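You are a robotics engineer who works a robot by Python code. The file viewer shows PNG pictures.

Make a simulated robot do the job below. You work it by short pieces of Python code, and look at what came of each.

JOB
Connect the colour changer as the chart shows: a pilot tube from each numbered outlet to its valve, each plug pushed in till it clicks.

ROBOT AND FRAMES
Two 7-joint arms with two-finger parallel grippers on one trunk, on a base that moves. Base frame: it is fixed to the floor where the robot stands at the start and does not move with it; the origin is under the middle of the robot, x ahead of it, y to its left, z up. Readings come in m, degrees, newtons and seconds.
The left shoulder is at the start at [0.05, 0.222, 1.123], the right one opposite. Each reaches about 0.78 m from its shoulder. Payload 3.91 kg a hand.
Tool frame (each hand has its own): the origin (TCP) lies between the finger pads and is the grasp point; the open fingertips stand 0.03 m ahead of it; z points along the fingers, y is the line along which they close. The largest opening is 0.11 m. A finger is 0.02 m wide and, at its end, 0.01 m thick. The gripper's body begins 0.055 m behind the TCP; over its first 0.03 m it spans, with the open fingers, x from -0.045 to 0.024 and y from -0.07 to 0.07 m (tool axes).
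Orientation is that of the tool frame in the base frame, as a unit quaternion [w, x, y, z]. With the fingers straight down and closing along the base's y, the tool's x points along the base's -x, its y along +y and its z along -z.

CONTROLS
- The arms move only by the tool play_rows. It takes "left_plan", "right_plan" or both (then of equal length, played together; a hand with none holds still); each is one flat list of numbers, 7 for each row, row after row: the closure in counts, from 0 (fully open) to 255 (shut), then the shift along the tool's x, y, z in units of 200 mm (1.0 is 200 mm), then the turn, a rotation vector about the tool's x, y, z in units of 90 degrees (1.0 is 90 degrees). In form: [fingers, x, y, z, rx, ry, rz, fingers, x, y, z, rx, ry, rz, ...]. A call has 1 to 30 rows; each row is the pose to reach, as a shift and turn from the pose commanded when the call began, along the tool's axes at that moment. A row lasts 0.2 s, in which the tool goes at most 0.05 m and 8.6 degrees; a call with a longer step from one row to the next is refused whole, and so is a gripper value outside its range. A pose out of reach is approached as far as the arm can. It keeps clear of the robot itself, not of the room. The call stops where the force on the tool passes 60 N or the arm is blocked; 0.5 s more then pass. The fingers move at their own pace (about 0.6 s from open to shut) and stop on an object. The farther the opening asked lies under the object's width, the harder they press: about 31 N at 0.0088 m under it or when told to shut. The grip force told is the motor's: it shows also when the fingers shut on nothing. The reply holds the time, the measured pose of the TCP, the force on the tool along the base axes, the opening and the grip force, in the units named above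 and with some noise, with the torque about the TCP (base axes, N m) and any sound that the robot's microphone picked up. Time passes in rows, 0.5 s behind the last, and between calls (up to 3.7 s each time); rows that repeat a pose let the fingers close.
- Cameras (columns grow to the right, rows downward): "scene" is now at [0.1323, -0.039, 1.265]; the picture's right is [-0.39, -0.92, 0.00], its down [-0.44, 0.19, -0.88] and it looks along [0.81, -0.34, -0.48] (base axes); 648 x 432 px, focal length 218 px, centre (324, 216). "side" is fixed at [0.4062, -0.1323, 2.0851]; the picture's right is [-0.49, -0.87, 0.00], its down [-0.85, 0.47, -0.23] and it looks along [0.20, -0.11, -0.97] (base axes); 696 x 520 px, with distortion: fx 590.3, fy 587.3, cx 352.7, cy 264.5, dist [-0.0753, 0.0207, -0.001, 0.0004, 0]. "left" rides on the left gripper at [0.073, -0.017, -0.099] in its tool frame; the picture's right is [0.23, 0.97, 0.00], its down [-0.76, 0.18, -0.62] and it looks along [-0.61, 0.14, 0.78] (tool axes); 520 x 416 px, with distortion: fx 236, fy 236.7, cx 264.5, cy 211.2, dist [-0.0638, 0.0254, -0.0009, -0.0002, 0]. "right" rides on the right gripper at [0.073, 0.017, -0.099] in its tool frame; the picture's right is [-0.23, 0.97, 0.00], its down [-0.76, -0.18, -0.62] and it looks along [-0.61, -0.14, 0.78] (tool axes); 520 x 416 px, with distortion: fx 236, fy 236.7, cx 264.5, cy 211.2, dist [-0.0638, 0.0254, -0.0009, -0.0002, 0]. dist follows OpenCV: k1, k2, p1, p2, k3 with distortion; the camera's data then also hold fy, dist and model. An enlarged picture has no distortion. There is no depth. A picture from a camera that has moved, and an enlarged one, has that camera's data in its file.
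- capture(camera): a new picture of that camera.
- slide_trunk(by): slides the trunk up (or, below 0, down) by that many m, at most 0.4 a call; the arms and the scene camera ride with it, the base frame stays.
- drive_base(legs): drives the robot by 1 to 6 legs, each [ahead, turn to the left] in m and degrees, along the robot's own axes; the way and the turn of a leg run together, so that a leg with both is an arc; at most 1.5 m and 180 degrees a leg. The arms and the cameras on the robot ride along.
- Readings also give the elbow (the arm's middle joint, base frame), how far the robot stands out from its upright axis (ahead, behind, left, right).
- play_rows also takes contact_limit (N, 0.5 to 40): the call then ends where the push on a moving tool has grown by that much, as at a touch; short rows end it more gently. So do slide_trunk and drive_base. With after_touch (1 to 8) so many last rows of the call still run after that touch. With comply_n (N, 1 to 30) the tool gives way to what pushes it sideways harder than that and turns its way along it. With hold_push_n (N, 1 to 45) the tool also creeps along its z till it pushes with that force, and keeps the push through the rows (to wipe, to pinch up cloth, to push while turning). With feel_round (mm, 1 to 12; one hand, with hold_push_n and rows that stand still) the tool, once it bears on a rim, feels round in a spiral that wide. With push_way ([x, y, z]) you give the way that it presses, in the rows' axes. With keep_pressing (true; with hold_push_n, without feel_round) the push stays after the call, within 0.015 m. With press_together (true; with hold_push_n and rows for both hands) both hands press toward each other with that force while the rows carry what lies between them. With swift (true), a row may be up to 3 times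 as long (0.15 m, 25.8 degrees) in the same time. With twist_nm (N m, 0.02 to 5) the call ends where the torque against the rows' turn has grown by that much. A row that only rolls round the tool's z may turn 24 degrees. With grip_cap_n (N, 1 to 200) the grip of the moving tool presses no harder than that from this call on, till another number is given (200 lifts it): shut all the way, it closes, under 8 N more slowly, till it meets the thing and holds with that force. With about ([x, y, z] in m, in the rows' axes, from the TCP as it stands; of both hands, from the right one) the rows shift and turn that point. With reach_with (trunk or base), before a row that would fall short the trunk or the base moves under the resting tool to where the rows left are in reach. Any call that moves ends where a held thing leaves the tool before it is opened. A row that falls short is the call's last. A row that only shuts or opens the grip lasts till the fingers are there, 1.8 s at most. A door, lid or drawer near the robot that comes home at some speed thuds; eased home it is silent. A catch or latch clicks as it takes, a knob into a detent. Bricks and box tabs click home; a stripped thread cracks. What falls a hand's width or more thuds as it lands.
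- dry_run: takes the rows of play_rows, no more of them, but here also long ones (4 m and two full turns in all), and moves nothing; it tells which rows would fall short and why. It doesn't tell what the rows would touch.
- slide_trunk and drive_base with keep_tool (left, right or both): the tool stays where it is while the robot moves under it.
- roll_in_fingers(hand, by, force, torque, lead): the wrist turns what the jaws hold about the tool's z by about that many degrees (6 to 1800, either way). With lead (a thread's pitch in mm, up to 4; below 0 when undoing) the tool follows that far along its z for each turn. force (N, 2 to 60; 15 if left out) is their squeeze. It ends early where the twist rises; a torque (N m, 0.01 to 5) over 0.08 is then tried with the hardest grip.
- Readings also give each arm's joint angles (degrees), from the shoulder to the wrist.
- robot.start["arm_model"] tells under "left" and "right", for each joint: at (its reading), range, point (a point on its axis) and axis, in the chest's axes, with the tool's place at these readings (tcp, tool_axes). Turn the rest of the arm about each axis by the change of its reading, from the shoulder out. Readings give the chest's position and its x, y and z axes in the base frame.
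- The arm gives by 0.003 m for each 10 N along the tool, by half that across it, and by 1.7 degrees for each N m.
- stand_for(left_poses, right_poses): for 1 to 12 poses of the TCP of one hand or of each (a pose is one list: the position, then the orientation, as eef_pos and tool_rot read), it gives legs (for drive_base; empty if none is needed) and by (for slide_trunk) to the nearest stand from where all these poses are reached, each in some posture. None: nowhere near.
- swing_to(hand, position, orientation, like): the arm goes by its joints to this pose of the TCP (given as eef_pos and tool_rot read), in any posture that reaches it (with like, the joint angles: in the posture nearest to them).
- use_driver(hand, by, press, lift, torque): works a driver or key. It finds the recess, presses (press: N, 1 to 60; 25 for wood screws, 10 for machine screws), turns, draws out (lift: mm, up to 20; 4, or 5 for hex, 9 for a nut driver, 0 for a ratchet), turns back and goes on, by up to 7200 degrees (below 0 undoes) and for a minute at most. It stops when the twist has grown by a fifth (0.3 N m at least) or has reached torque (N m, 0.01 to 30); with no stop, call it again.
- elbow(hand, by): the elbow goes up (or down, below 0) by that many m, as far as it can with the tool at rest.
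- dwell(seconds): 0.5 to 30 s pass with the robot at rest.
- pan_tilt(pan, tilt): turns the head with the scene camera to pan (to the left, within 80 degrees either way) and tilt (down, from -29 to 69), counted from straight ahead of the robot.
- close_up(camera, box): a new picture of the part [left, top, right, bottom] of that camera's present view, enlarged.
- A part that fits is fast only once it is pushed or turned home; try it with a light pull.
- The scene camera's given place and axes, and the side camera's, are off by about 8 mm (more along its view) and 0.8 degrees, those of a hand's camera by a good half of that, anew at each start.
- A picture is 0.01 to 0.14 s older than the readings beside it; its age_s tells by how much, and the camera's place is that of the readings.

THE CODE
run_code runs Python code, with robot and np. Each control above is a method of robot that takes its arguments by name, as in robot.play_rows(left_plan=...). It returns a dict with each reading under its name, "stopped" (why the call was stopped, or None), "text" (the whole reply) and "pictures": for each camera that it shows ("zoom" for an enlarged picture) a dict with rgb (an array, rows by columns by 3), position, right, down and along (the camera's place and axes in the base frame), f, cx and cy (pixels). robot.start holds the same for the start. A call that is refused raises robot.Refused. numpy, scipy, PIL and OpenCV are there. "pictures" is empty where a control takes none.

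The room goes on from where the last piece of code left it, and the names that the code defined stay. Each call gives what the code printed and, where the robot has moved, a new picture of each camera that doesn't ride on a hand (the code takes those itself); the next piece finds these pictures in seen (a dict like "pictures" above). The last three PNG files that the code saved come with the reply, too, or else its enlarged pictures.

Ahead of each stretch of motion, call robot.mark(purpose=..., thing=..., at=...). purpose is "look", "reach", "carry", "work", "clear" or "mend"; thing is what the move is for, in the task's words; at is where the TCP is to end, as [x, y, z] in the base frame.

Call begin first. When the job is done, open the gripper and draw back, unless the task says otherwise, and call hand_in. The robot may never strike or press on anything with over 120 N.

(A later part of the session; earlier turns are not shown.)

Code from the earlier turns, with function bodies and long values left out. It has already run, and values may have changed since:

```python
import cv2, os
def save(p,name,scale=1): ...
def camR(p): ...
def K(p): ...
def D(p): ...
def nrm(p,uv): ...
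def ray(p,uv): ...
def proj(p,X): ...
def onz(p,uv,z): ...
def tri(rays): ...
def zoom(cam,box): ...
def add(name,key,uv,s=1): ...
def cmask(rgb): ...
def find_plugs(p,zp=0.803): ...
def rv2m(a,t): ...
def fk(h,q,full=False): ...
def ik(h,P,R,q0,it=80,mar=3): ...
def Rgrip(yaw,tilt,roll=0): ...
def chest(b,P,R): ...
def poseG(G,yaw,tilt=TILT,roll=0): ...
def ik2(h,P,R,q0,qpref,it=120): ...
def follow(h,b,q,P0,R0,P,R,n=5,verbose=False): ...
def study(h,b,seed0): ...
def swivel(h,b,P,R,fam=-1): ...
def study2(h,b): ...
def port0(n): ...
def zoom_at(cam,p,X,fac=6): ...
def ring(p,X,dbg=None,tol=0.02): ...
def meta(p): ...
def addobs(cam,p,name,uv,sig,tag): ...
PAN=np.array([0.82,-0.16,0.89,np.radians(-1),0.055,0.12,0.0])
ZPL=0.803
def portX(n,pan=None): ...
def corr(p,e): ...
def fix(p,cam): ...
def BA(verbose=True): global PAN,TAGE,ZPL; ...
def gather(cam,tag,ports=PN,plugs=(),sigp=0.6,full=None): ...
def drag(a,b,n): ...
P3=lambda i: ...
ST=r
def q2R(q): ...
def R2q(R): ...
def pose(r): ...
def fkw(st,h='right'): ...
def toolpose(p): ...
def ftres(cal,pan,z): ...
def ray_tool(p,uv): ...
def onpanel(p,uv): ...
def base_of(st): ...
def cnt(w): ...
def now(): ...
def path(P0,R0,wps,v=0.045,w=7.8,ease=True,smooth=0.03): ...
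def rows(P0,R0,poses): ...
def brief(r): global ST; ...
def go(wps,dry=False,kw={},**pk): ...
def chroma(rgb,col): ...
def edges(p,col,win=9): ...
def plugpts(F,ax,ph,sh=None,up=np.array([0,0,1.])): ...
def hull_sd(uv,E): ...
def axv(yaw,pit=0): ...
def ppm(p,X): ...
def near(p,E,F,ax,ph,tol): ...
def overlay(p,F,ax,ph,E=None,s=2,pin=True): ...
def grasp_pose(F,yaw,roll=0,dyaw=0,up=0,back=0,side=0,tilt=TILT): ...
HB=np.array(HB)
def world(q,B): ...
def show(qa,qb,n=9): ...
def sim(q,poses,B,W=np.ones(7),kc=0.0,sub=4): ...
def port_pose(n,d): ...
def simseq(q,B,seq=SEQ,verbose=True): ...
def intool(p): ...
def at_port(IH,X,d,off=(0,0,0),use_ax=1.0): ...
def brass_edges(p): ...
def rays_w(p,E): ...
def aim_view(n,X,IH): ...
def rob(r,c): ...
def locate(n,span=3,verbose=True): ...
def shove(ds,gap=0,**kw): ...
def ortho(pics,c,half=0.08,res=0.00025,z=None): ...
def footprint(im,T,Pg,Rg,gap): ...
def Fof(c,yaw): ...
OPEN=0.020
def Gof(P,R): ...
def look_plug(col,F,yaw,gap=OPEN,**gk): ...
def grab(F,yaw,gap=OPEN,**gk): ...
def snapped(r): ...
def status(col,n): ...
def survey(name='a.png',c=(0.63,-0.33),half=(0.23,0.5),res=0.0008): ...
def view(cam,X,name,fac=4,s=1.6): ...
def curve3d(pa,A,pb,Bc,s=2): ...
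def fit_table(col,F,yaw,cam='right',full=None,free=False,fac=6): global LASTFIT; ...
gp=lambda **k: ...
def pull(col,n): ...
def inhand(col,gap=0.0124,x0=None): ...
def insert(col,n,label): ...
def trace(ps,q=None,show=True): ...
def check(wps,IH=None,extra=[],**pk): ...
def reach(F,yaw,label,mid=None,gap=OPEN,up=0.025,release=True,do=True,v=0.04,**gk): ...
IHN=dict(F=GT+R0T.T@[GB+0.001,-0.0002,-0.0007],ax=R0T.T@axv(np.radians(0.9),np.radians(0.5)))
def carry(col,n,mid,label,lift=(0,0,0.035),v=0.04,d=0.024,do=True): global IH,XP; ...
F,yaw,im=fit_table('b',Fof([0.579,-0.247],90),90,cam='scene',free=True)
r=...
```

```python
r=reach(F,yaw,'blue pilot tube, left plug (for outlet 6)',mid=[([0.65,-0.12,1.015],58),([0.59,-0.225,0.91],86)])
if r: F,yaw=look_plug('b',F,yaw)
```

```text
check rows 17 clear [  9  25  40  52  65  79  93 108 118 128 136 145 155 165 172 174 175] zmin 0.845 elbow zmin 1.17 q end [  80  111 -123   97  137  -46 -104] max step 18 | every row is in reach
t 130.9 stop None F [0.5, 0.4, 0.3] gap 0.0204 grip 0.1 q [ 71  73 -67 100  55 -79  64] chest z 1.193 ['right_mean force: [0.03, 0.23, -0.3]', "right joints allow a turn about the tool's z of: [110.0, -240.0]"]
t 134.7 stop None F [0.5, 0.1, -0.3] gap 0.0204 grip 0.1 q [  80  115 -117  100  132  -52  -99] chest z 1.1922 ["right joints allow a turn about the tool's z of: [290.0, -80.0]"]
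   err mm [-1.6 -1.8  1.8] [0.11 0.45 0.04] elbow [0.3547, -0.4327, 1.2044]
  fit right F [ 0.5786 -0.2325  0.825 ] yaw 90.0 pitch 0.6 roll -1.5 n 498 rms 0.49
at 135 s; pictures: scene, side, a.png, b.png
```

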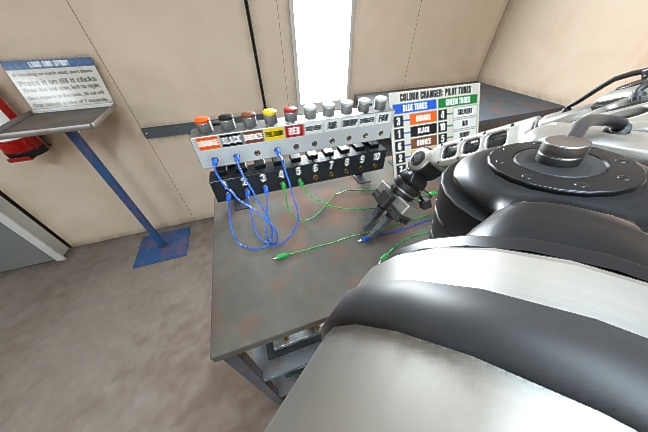

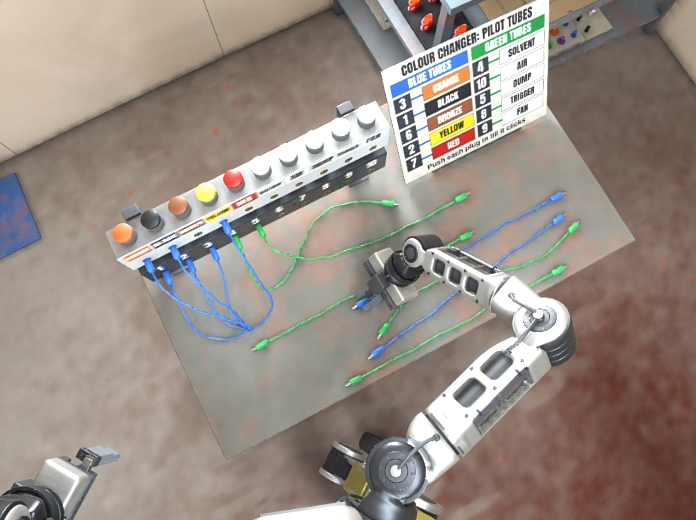

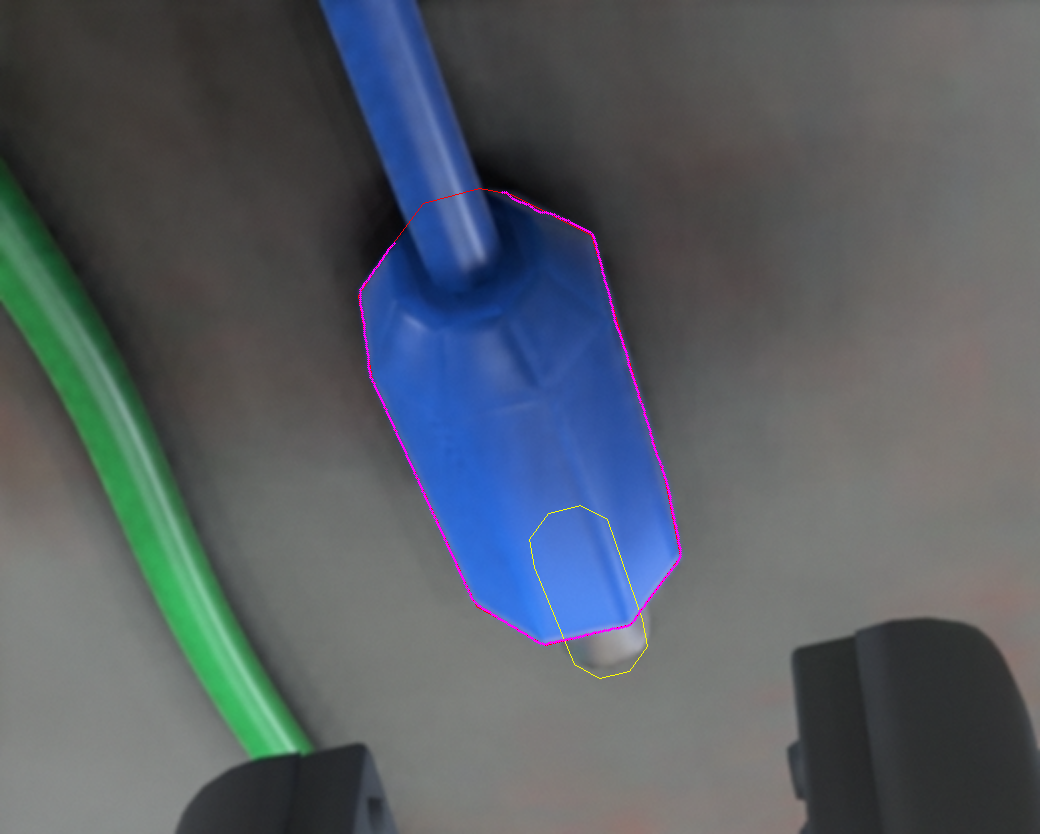

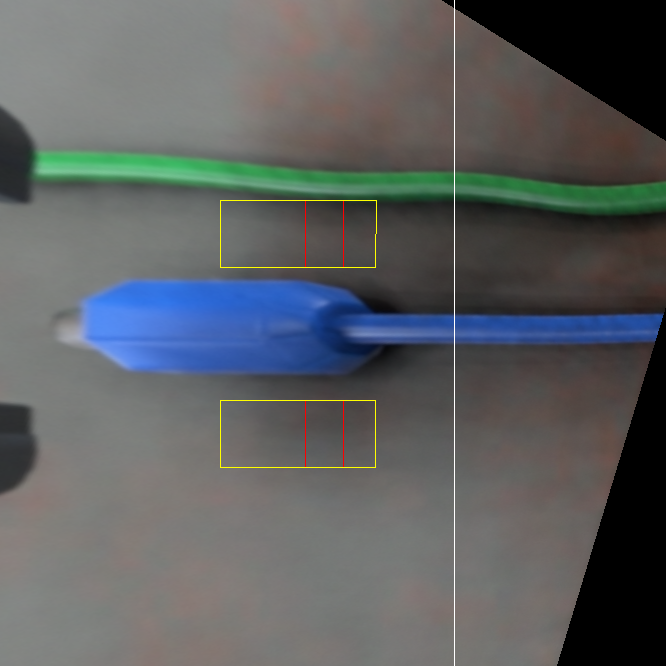

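```python
r=grab(F,yaw,side=0.0012)
ok=carry('b','O6',[([0.64,-0.185,0.905],55),([0.735,-0.18,0.905],12)],'blue pilot tube plug to outlet 6',lift=(0,0.012,0.035))
```

```text
t 136.5 stop None F [-1.1, -1.2, 3.4] gap 0.0117 grip 30.7 q [  82  112 -123   98  135  -47 -103] chest z 1.1922 ['right_mean force: [-0.55, -0.19, 1.9]', "right joints allow a turn about the tool's z of: [290.0, -80.0]"]
  in hand: fwd/side/up mm [-0.37 -0.25  0.65] yaw/pitch/roll [-0.6  2.   0.9] score 215 rms 1.97
  check rows 15 clear [178 178 169 160 151 144 135 125 109  93  74  56  33  18  11] zmin 0.853 elbow zmin 1.17 q end [ 59  85 -78  96  52 -51  65] max step 22 | every row is in reach
t 140.0 stop None F [-0.1, -0.3, 0.3] gap 0.0116 grip 30.8 q [ 62  89 -85 104  48 -52  72] chest z 1.1935 ["right joints allow a turn about the tool's z of: [100.0, -240.0]"]
   rows 15 err mm [ 1.   0.1 -0.2] deg [-0.09 -0.39 -0.24]
  in hand: fwd/side/up mm [ 0.09 -0.26 -0.09] yaw/pitch/roll [0.3 3.8 0.7] score 186 rms 1.18
  port O6 offset mm [ 1.48 -1.7   0.99] pts [('O3', 253, 0.26), ('O4', 288, 0.15), ('O5', 272, 0.09), ('O6', 108, 0.06), ('O7', 342, 0.08), ('O8', 314, 0.11), ('O9', 253, 0.22)]
  tip to port: along -12.30 lat 0.52 up 1.52 mm; axis yaw -0.8 pitch 3.7
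at 140 s; pictures: scene, side, c.png, a.png, b.png
```

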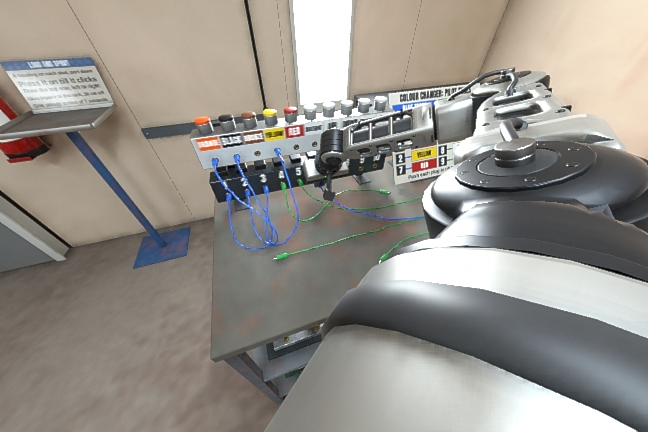

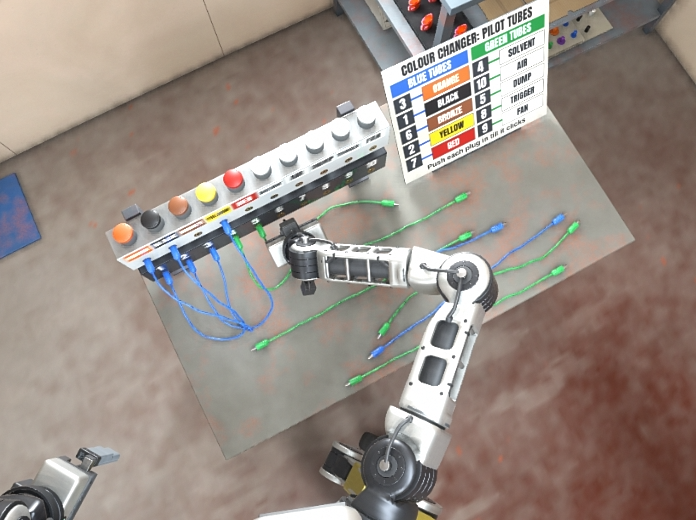

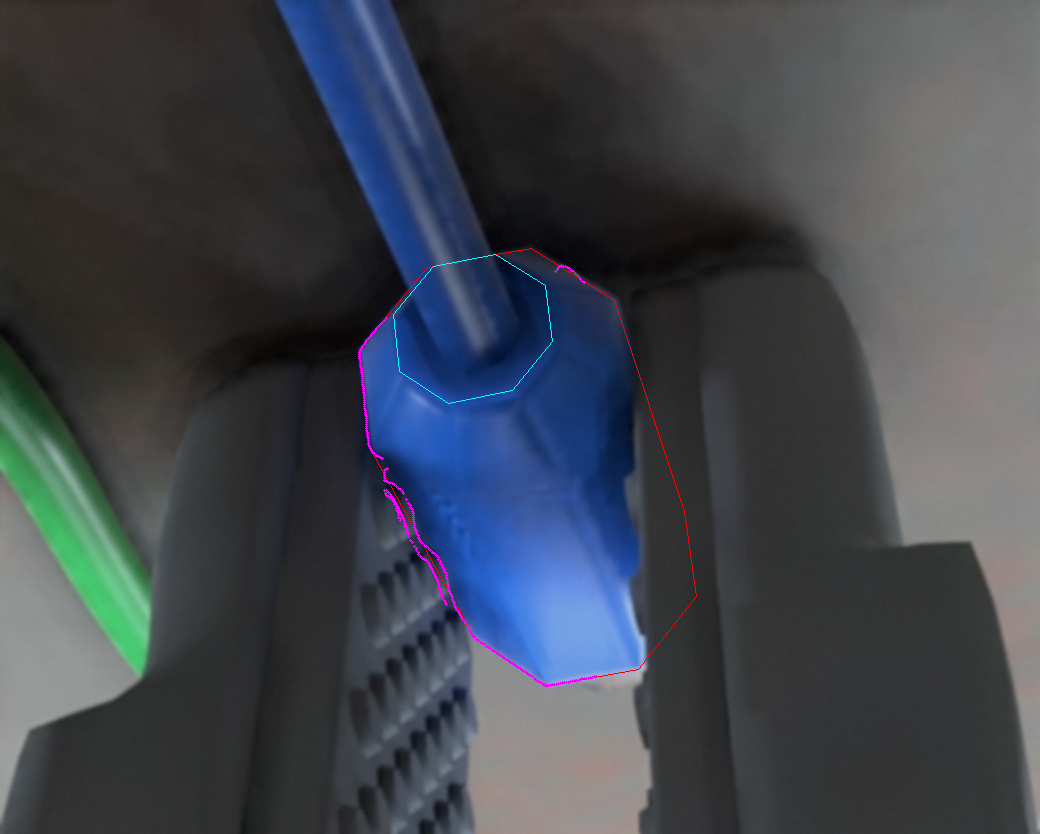

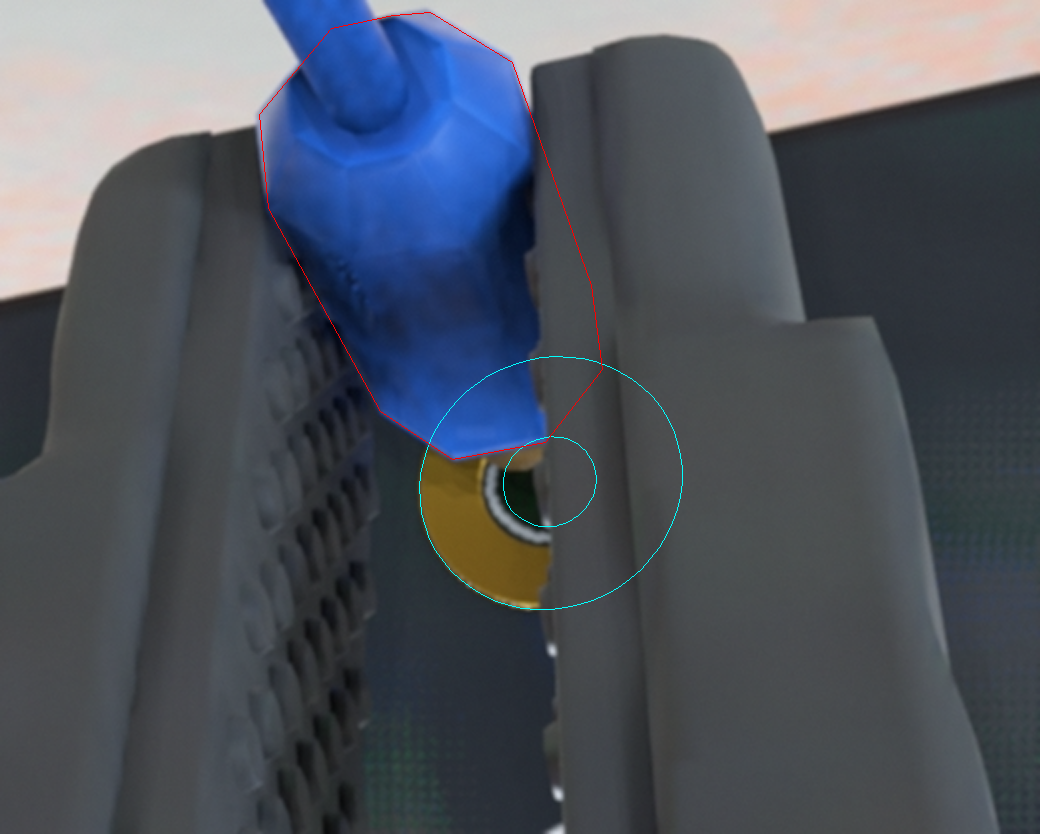

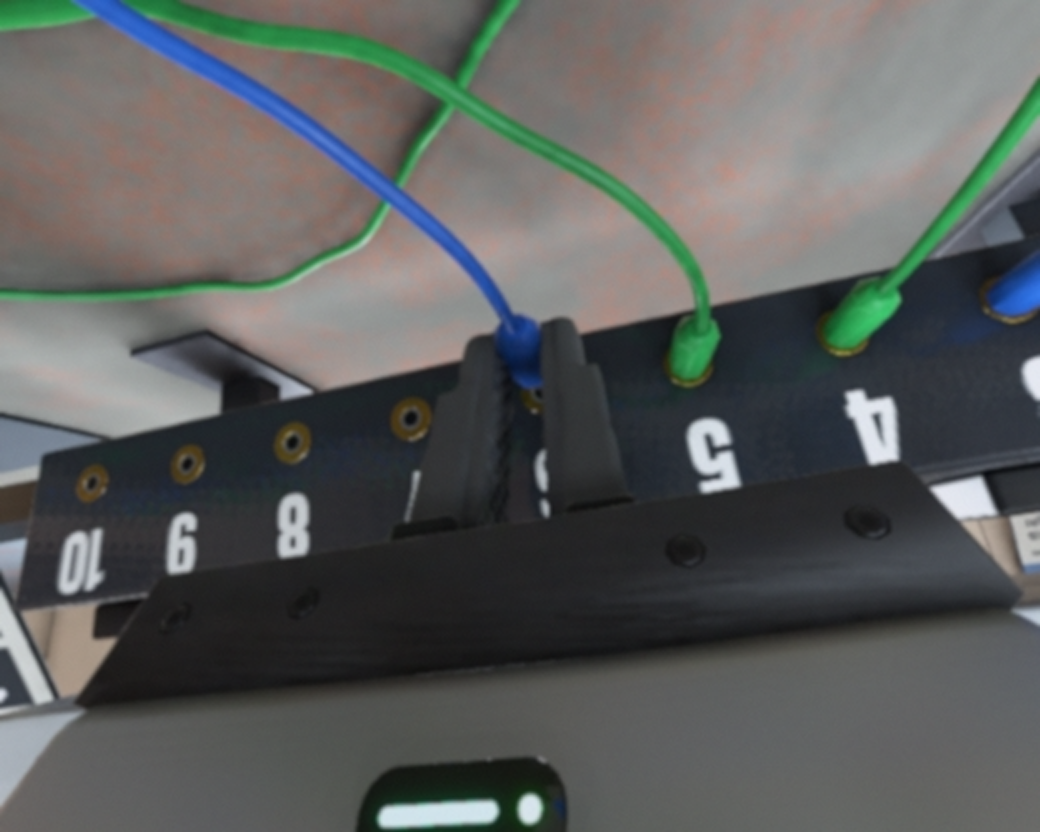

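```python
r=insert('b','O6','blue pilot tube plug into outlet 6')
if snapped(r): r=pull('b','O6')
fd=survey('b.png');p=view('side',[0.62,-0.53,ZPL],'c.png',5)
```

```text
t 142.5 stop None F [-11.5, 1.1, -0.1] gap 0.0116 grip 30.4 q [ 64  85 -83  94  59 -53  59] chest z 1.1934 ["right joints allow a turn about the tool's z of: [110.0, -230.0]", 'heard: snap']
  in hand: fwd/side/up mm [-0.08 -0.29 -0.17] yaw/pitch/roll [ 0.5  3.2 -0.1] score 196 rms 1.18
  tip to port: along 12.13 lat 0.11 up -0.43 mm; axis yaw 0.0 pitch -1.5
t 143.3 stop None F [5.4, 1.5, -2.7] gap 0.0116 grip 30.8 q [ 64  85 -83  96  57 -52  61] chest z 1.1938 ['right_mean force: [4.13, 0.41, -2.96]', "right joints allow a turn about the tool's z of: [110.0, -230.0]"]
  in hand: fwd/side/up mm [-0.28 -0.26 -0.88] yaw/pitch/roll [  0.7 -10.    2.9] score 194 rms 1.34
  tip to port: along 11.14 lat 0.20 up -7.79 mm; axis yaw 0.1 pitch -13.8
   g [ 0.75  -0.407] yaw -126 area 412
   g [ 0.681 -0.558] yaw -88 area 430
   g [ 0.604 -0.016] yaw 89 area 439
   g [ 0.599 -0.519] yaw -90 area 443
   b [ 0.582 -0.582] yaw -93 area 439
   b [ 0.531 -0.723] yaw -83 area 425
   g [ 0.507 -0.26 ] yaw 114 area 437
   g [ 0.497 -0.742] yaw -74 area 447
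   b [ 0.472 -0.224] yaw 98 area 419
   g [ 0.442 -0.154] yaw 88 area 430
   g [ 0.432 -0.656] yaw -90 area 468
at 143 s; pictures: scene, side, a.png, b.png, c.png
```

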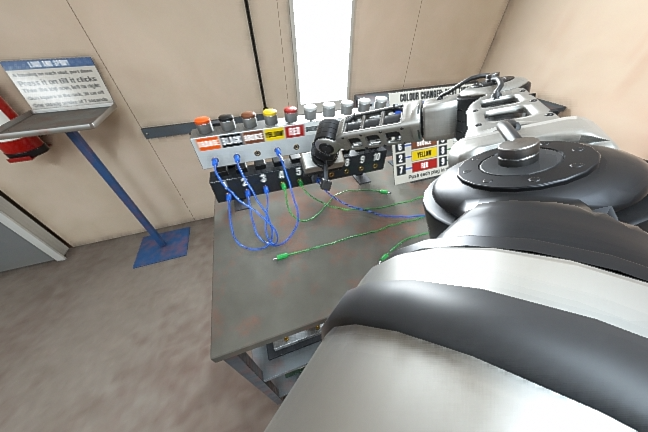

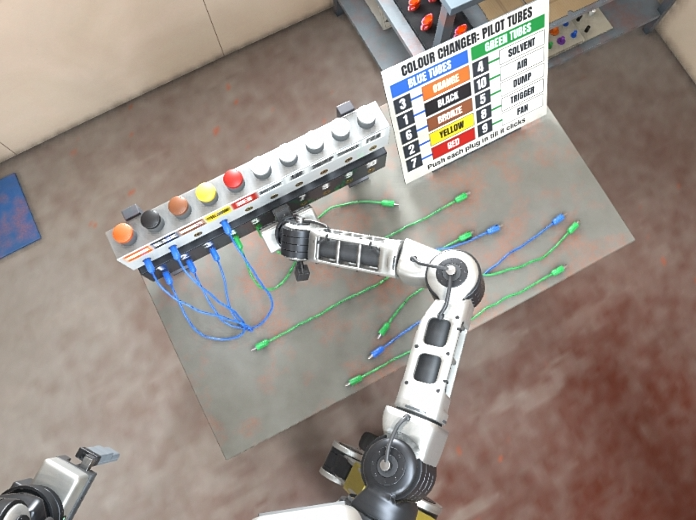

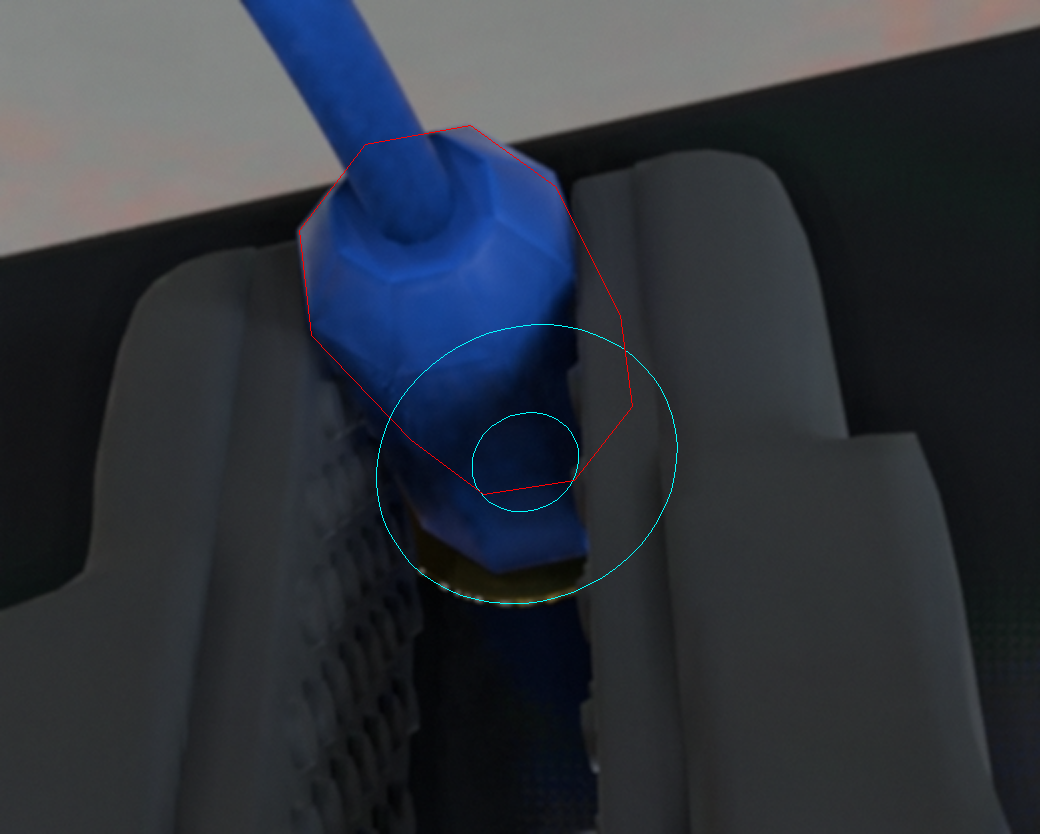

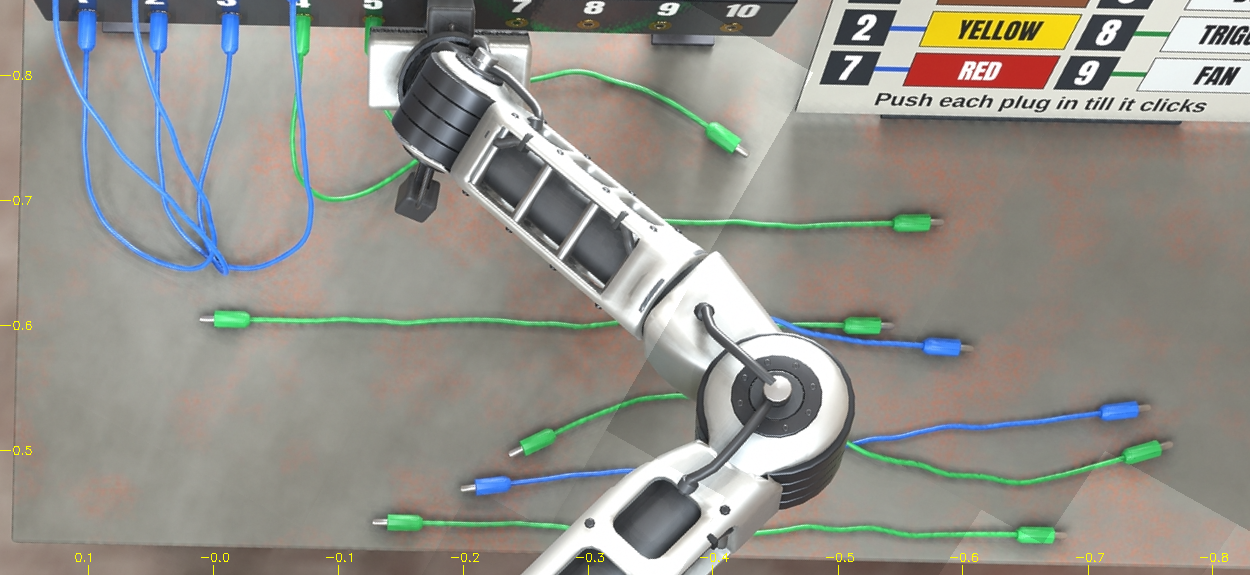

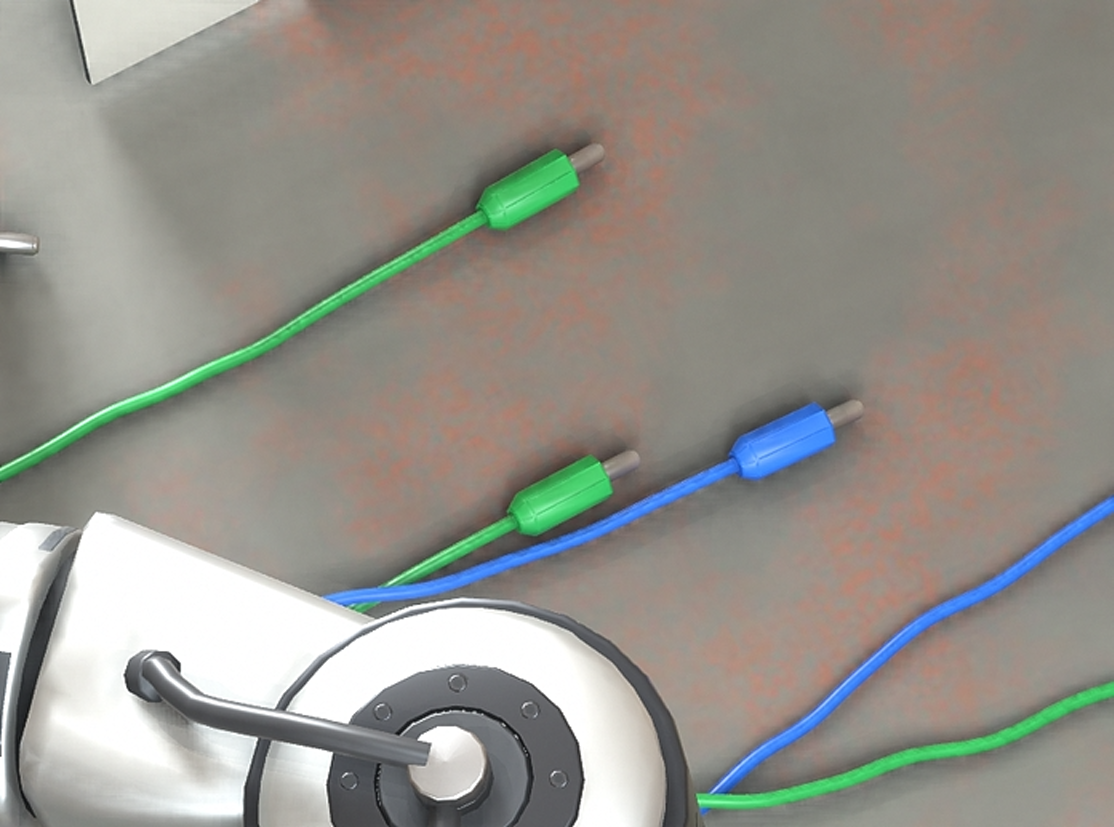

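```python
_edges0=edges
def edges(p,col,win=9):
    s=cv2.GaussianBlur(chroma(p['rgb'],col),(0,0),2);g=np.clip((150 if col=='b' else 110)/max(np.percentile(s,99.7),20),1,2.2)
    q=dict(p);q['rgb']=p['rgb'].astype(np.float32)*g;return _edges0(q,col,win)
im=status('b','O6')
F,yaw,im=fit_table('b',Fof([0.582,-0.582],-93),-93,cam='side',free=True)
r=reach(F,yaw,'free plug of the blue tube from outlet 6 (for BRONZE)',mid=[([0.66,-0.40,0.92],-50)])
if r: F,yaw=look_plug('b',F,yaw)
```

```text
in hand: fwd/side/up mm [-0.57 -0.27 -0.77] yaw/pitch/roll [ -0.  -10.7   2.3] score 192 rms 1.29
  tip to port: along 10.77 lat -0.17 up -8.00 mm; axis yaw -0.6 pitch -14.5
  fit side F [ 0.5808 -0.5954  0.8249] yaw -94.0 pitch 0.3 roll -6.8 n 171 rms 0.66
  check rows 15 clear [ 10  27  43  57  72  87 103 118 126 132 139 147 156 163 163] zmin 0.845 elbow zmin 1.18 q end [  56  106 -113   79   69  -48  123] max step 8 | every row is in reach
t 144.5 stop None F [0.3, 0.3, 0.2] gap 0.0204 grip 0.0 q [ 64  85 -83  96  58 -52  60] chest z 1.1931 ['right_mean force: [0.15, 0.03, -0.71]', "right joints allow a turn about the tool's z of: [110.0, -230.0]"]
t 147.9 stop None F [0.1, -0.3, -0.4] gap 0.0204 grip 0.1 q [  61  110 -111   82   68  -54  118] chest z 1.1916 ["right joints allow a turn about the tool's z of: [60.0, -290.0]"]
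   err mm [ 0.8 -1.9 -1.3] [ 0.21 -0.13 -0.02] elbow [0.3834, -0.4192, 1.2278]
  fit right F [ 0.5803 -0.5968  0.8254] yaw -93.8 pitch -0.2 roll 0.0 n 503 rms 0.67
at 148 s; pictures: scene, side, a.png, b.png
```

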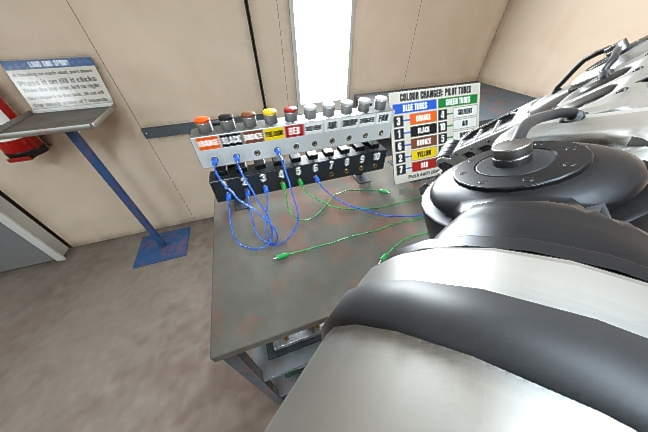

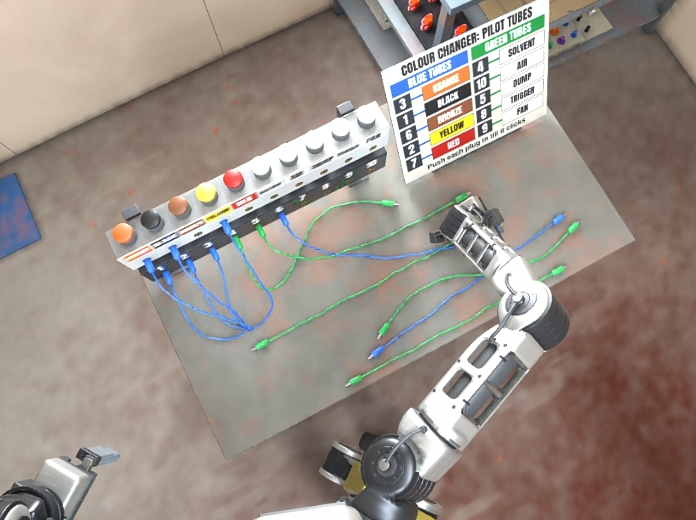

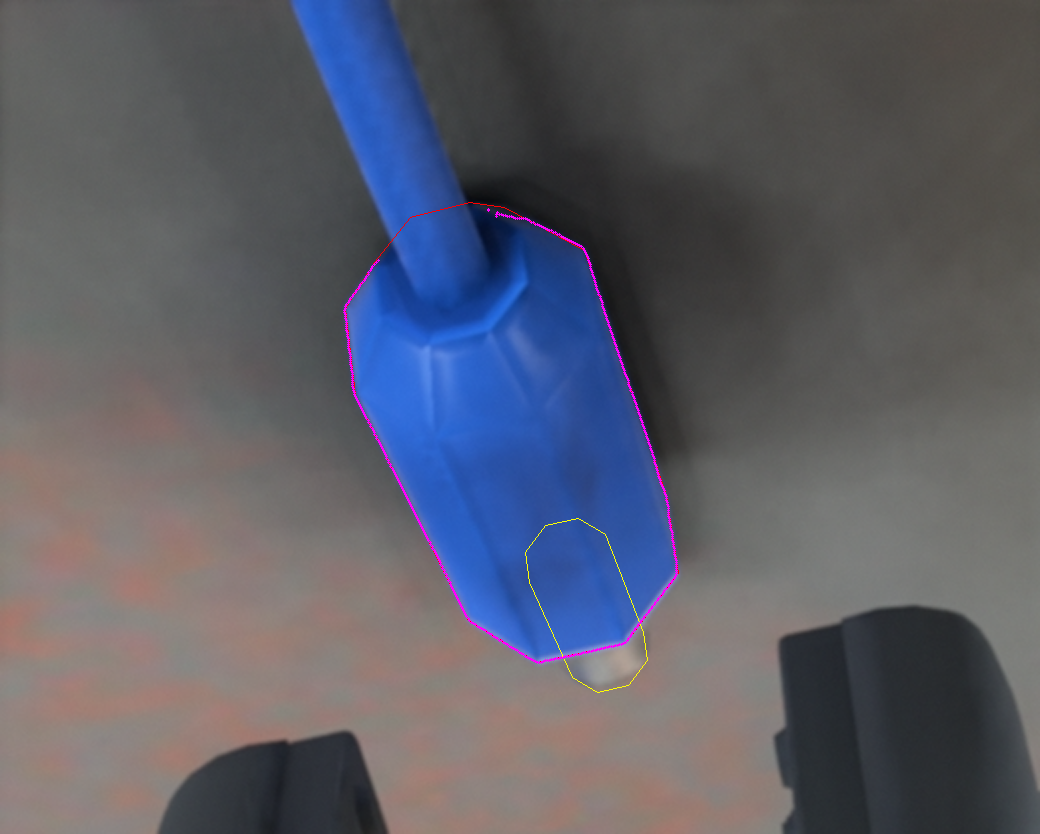

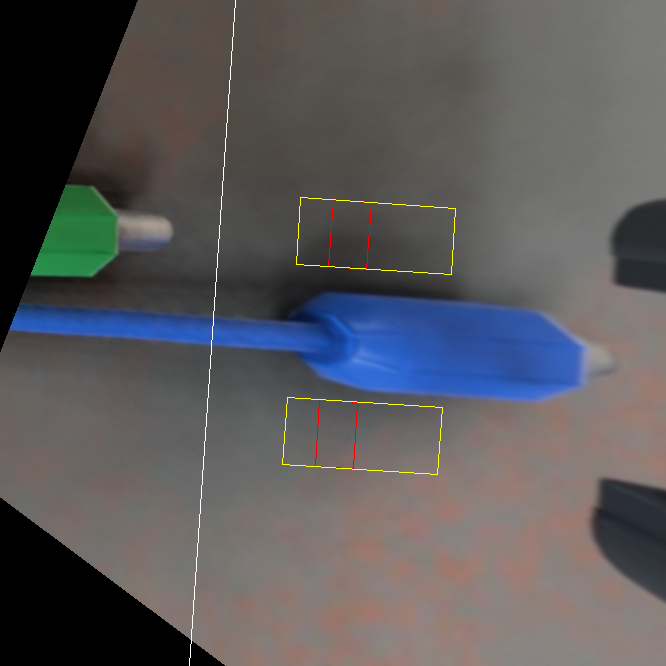

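```python
print(F,yaw)
print(brief(ST) if 'ST' in globals() else None)
```

```text
[ 0.5803 -0.5968  0.8254] -93.83501005791115
t 147.9 stop None F [0.1, -0.3, -0.4] gap 0.0204 grip 0.1 q [  61  110 -111   82   68  -54  118] chest z 1.1916 ["right joints allow a turn about the tool's z of: [60.0, -290.0]"]
{'stopped': None, 'text': "t: 147.9\nleft_eef_pos: [0.4625, 0.2288, 1.3256]\nleft_tool_rot: [0.0, -0.296, 0.955, 0.0]\nleft_wrist_force: [-0.4, 0.9, -0.4]\nleft_ft_torque: [0.01, 0.01, 0.01]\nleft_finger_gap: 0.1102\nleft_grasp_force: 0.0\nleft_joint angles: [129.3, 1.0, -83.9, 56.2, -58.2, 115.4, -115.1]\nleft_elbow: [0.2331, 0.3434, 1.3808]\nright_eef_pos: [0.5827, -0.5686, 0.8742]\nright_tool_rot: [0.205, 0.698, 0.651, -0.219]\nright_wrist_force: [0.1, -0.3, -0.4]\nright_ft_torque: [-0.03, 0.0, -0.03]\nright_finger_gap: 0.0204\nright_grasp_force: 0.1\nright_joint angles: [61.4, 110.5, -111.0, 81.6, 67.6, -53.8, 118.3]\nright_elbow: [0.3834, -0.4192, 1.2278]\nright joints allow a turn about the tool's z of: [60.0, -290.0]\ntrunk travel left (down, up): [-0.435, 0.047]\nrobot x, y, heading: [0.1211, 0.0124, 34.4]\nstands out: [0.449, 0.293, 0.293, 0.775]\nchest position: [0.1206, 0.0153, 1.1916]\nchest axes: [[0.8253, 0.5648, -0.0001], [-0.5648, 0.8253, 0.0002], [0.0002, -0.0001, 1.0]]\nhead pan, tilt: [-55.0, 44.0]", 't': 147.9, 'left_eef_pos': [0.4625, 0.2288, 1.3256], 'left_tool_rot': [0.0, -0.296, 0.955, 0.0], 'left_wrist_force': [-0.4, 0.9, -0.4], 'left_ft_torque': [0.01, 0.01, 0.01], 'left_finger_gap': 0.1102, 'left_grasp_force': 0.0, 'left_joint angles': [129.3, 1.0, -83.9, 56.2, -58.2, 115.4, -115.1], 'left_elbow': [0.2331, 0.3434, 1.3808], 'right_eef_pos': [0.5827, -0.5686, 0.8742], 'right_tool_rot': [0.205, 0.698, 0.651, -0.219], 'right_wrist_force': [0.1,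 -0.3, -0.4], 'right_ft_torque': [-0.03, 0.0, -0.03], 'right_finger_gap': 0.0204, 'right_grasp_force': 0.1, 'right_joint angles': [61.4, 110.5, -111.0, 81.6, 67.6, -53.8, 118.3], 'right_elbow': [0.3834, -0.4192, 1.2278], "right joints allow a turn about the tool's z of": [60.0, -290.0], 'trunk travel left (down, up)': [-0.435, 0.047], 'robot x, y, heading': [0.1211, 0.0124, 34.4], 'stands out': [0.449, 0.293, 0.293, 0.775], 'chest position': [0.1206, 0.0153, 1.1916], 'chest axes': [[0.8253, 0.5648, -0.0001], [-0.5648, 0.8253, 0.0002], [0.0002, -0.0001, 1.0]], 'head pan, tilt': [-55.0, 44.0], 'pictures': {}}
at 148 s; pictures: none, as the robot has not moved
```

```python
print(HB,IHN,PAN,OPEN)
F2,y2=look_plug('b',F,yaw);print(F2,y2)
```

```text
[[-0.026 -0.06  -0.054]
 [-0.026 -0.06  -0.115]
 [-0.026  0.06  -0.054]
 [-0.026  0.06  -0.115]
 [ 0.024 -0.06  -0.054]
 [ 0.024 -0.06  -0.115]
 [ 0.024  0.06  -0.054]
 [ 0.024  0.06  -0.115]
 [-0.05  -0.025 -0.07 ]
 [-0.05  -0.025 -0.125]
 [-0.05   0.025 -0.07 ]
 [-0.05   0.025 -0.125]
 [-0.01  -0.025  0.03 ]
 [-0.01   0.025  0.03 ]
 [ 0.01  -0.025  0.03 ]
 [ 0.01   0.025  0.03 ]
 [ 0.1    0.02  -0.11 ]
 [ 0.07   0.02  -0.09 ]] {'F': array([-0.0094, -0.0002,  0.038 ]), 'ax': array([-0.824 ,  0.0157,  0.5663])} [ 0.8189 -0.1563  0.8932 -0.0219  0.054   0.1149  0.    ] 0.02
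  fit right F [ 0.5803 -0.5967  0.8255] yaw -93.8 pitch -0.1 roll -0.0 n 502 rms 0.58
[ 0.5803 -0.5967  0.8255] -93.83344073426063
at 148 s; pictures: a.png, b.png
```

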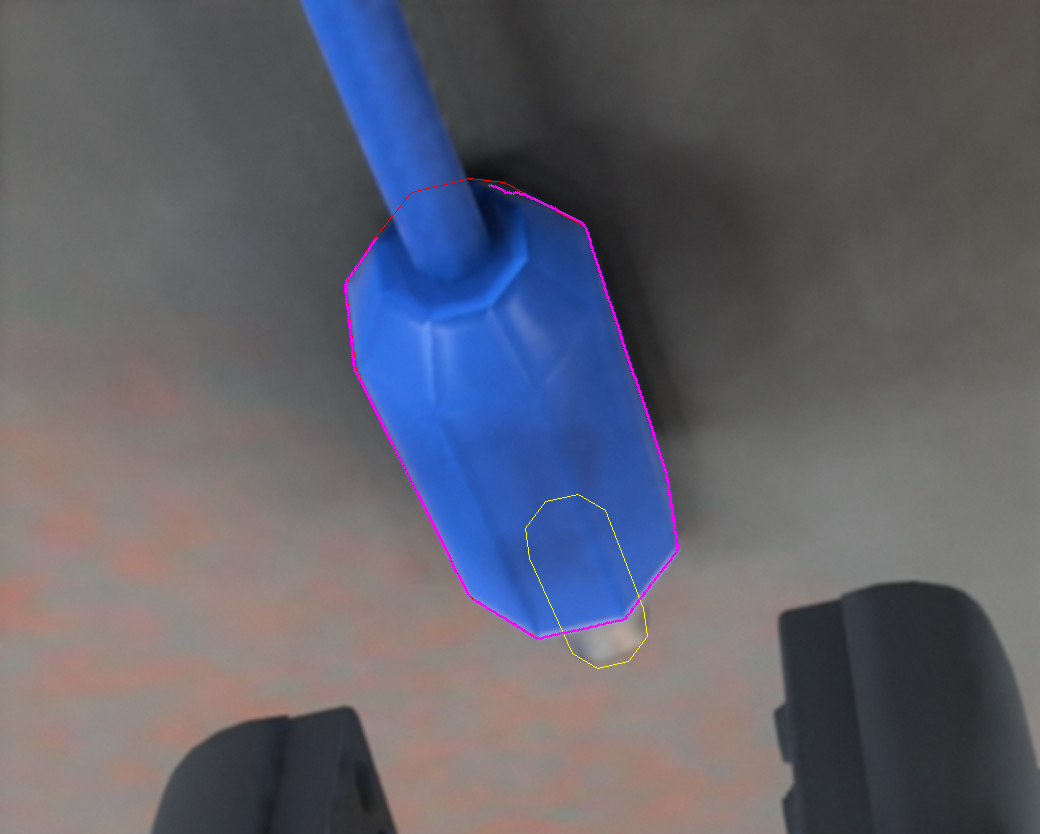

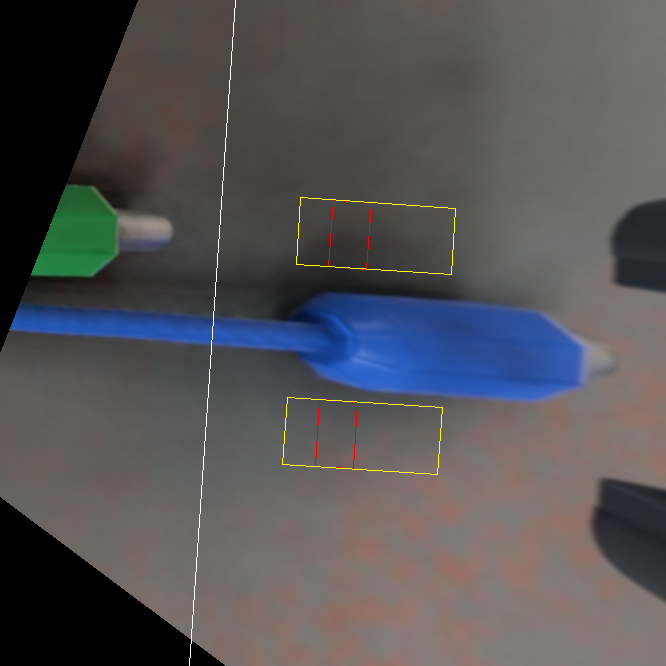

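```python
F,yaw=F2,y2
r=grab(F,yaw)
mid=[([0.65,-0.33,0.98],-50),([0.70,-0.10,1.03],-15),([0.745,-0.03,1.012],-3)]
ok=carry('b','V3',mid,'blue tube from outlet 6 to the BRONZE valve',lift=(0,0.01,0.04),do=False)
```

```text
t 149.5 stop None F [-1.0, 0.5, 0.7] gap 0.0116 grip 31.1 q [  61  107 -115   79   68  -50  121] chest z 1.1916 ['right_mean force: [-0.15, 0.01, 0.08]', "right joints allow a turn about the tool's z of: [50.0, -290.0]"]
  in hand: fwd/side/up mm [ 1.72 -0.48 -0.53] yaw/pitch/roll [-0.1  1.7  0.2] score 176 rms 1.16
  check rows 19 clear [163 164 161 155 149 144 140 136 133 129 123 115 107  98  88  68  45  23  11] zmin 0.854 elbow zmin 1.14 q end [ 66  61 -57  96  48 -87  64] max step 9 | every row is in reach
at 150 s; pictures: scene, side, c.png
```

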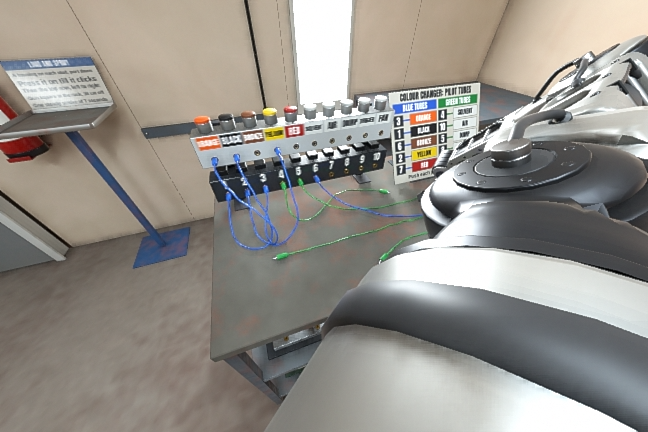

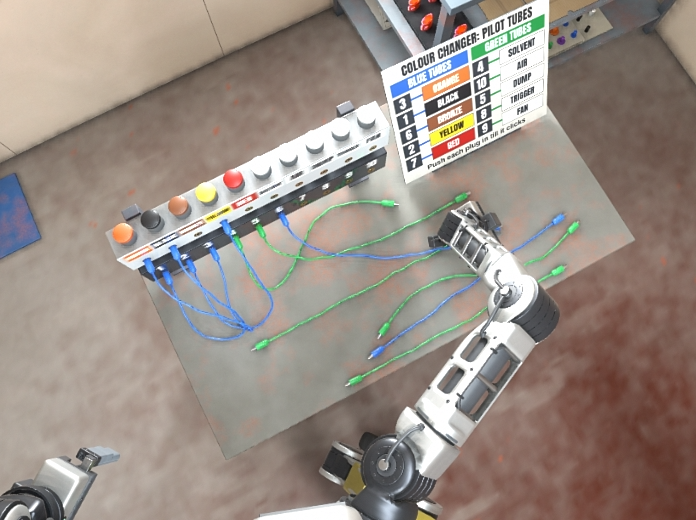

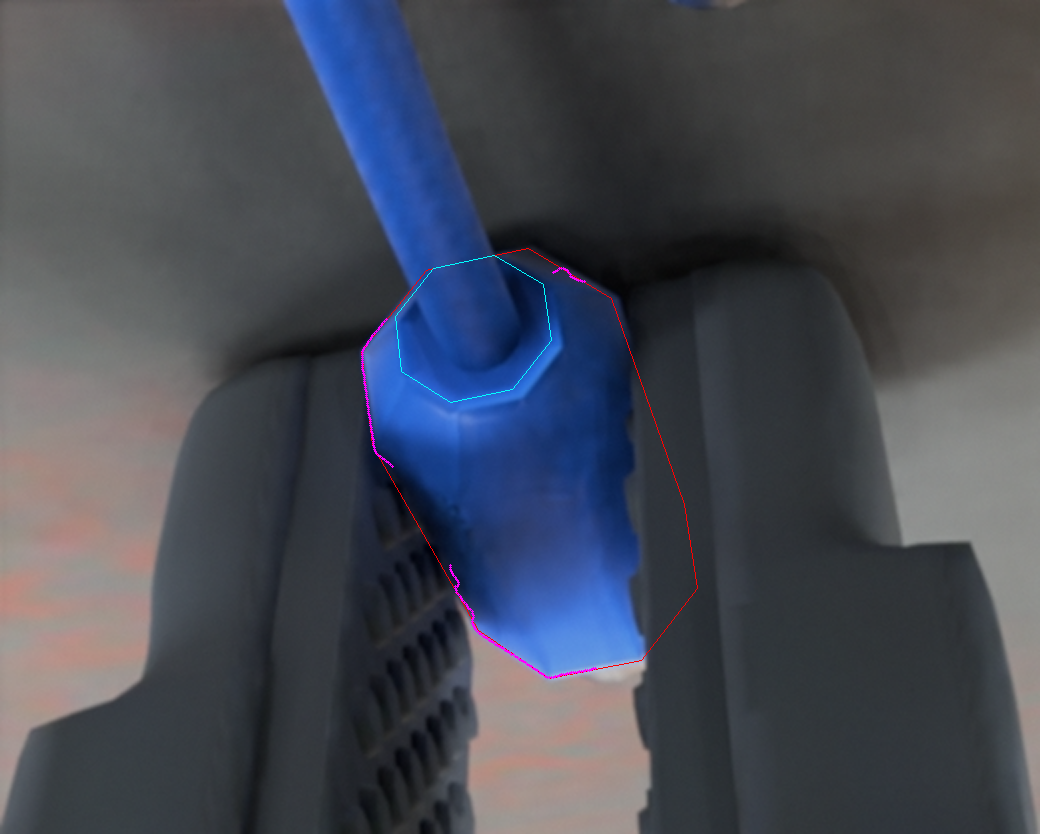

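```python
ok=carry('b','V3',mid,'blue tube from outlet 6 to the BRONZE valve',lift=(0,0.01,0.04))
```

```text
in hand: fwd/side/up mm [ 1.73 -0.49 -0.54] yaw/pitch/roll [-0.   1.8  0.1] score 178 rms 1.10
  check rows 19 clear [163 164 161 155 149 144 140 136 133 129 123 115 107  98  88  68  45  23  11] zmin 0.854 elbow zmin 1.14 q end [ 66  61 -57  96  48 -87  64] max step 9 | every row is in reach
t 153.9 stop None F [0.6, -0.2, 0.2] gap 0.0116 grip 31.1 q [ 72  66 -67 105  51 -88  72] chest z 1.1917 ["right joints allow a turn about the tool's z of: [190.0, -250.0]"]
   rows 19 err mm [-4.7  0.9  4.7] deg [ 0.15 -0.43  0.24]
  in hand: fwd/side/up mm [ 0.99 -0.26 -0.19] yaw/pitch/roll [-0.3  1.6  0.3] score 221 rms 1.08
  port V3 offset mm [ 1.64 -1.55  0.94] pts [('V1', 262, 0.09), ('V2', 246, 0.06), ('V3', 103, 0.06), ('V4', 203, 0.1), ('V5', 299, 0.06), ('V6', 277, 0.08)]
  tip to port: along -17.19 lat 1.15 up 5.31 mm; axis yaw -1.0 pitch 1.5
at 154 s; pictures: scene, side, c.png, a.png, b.png
```

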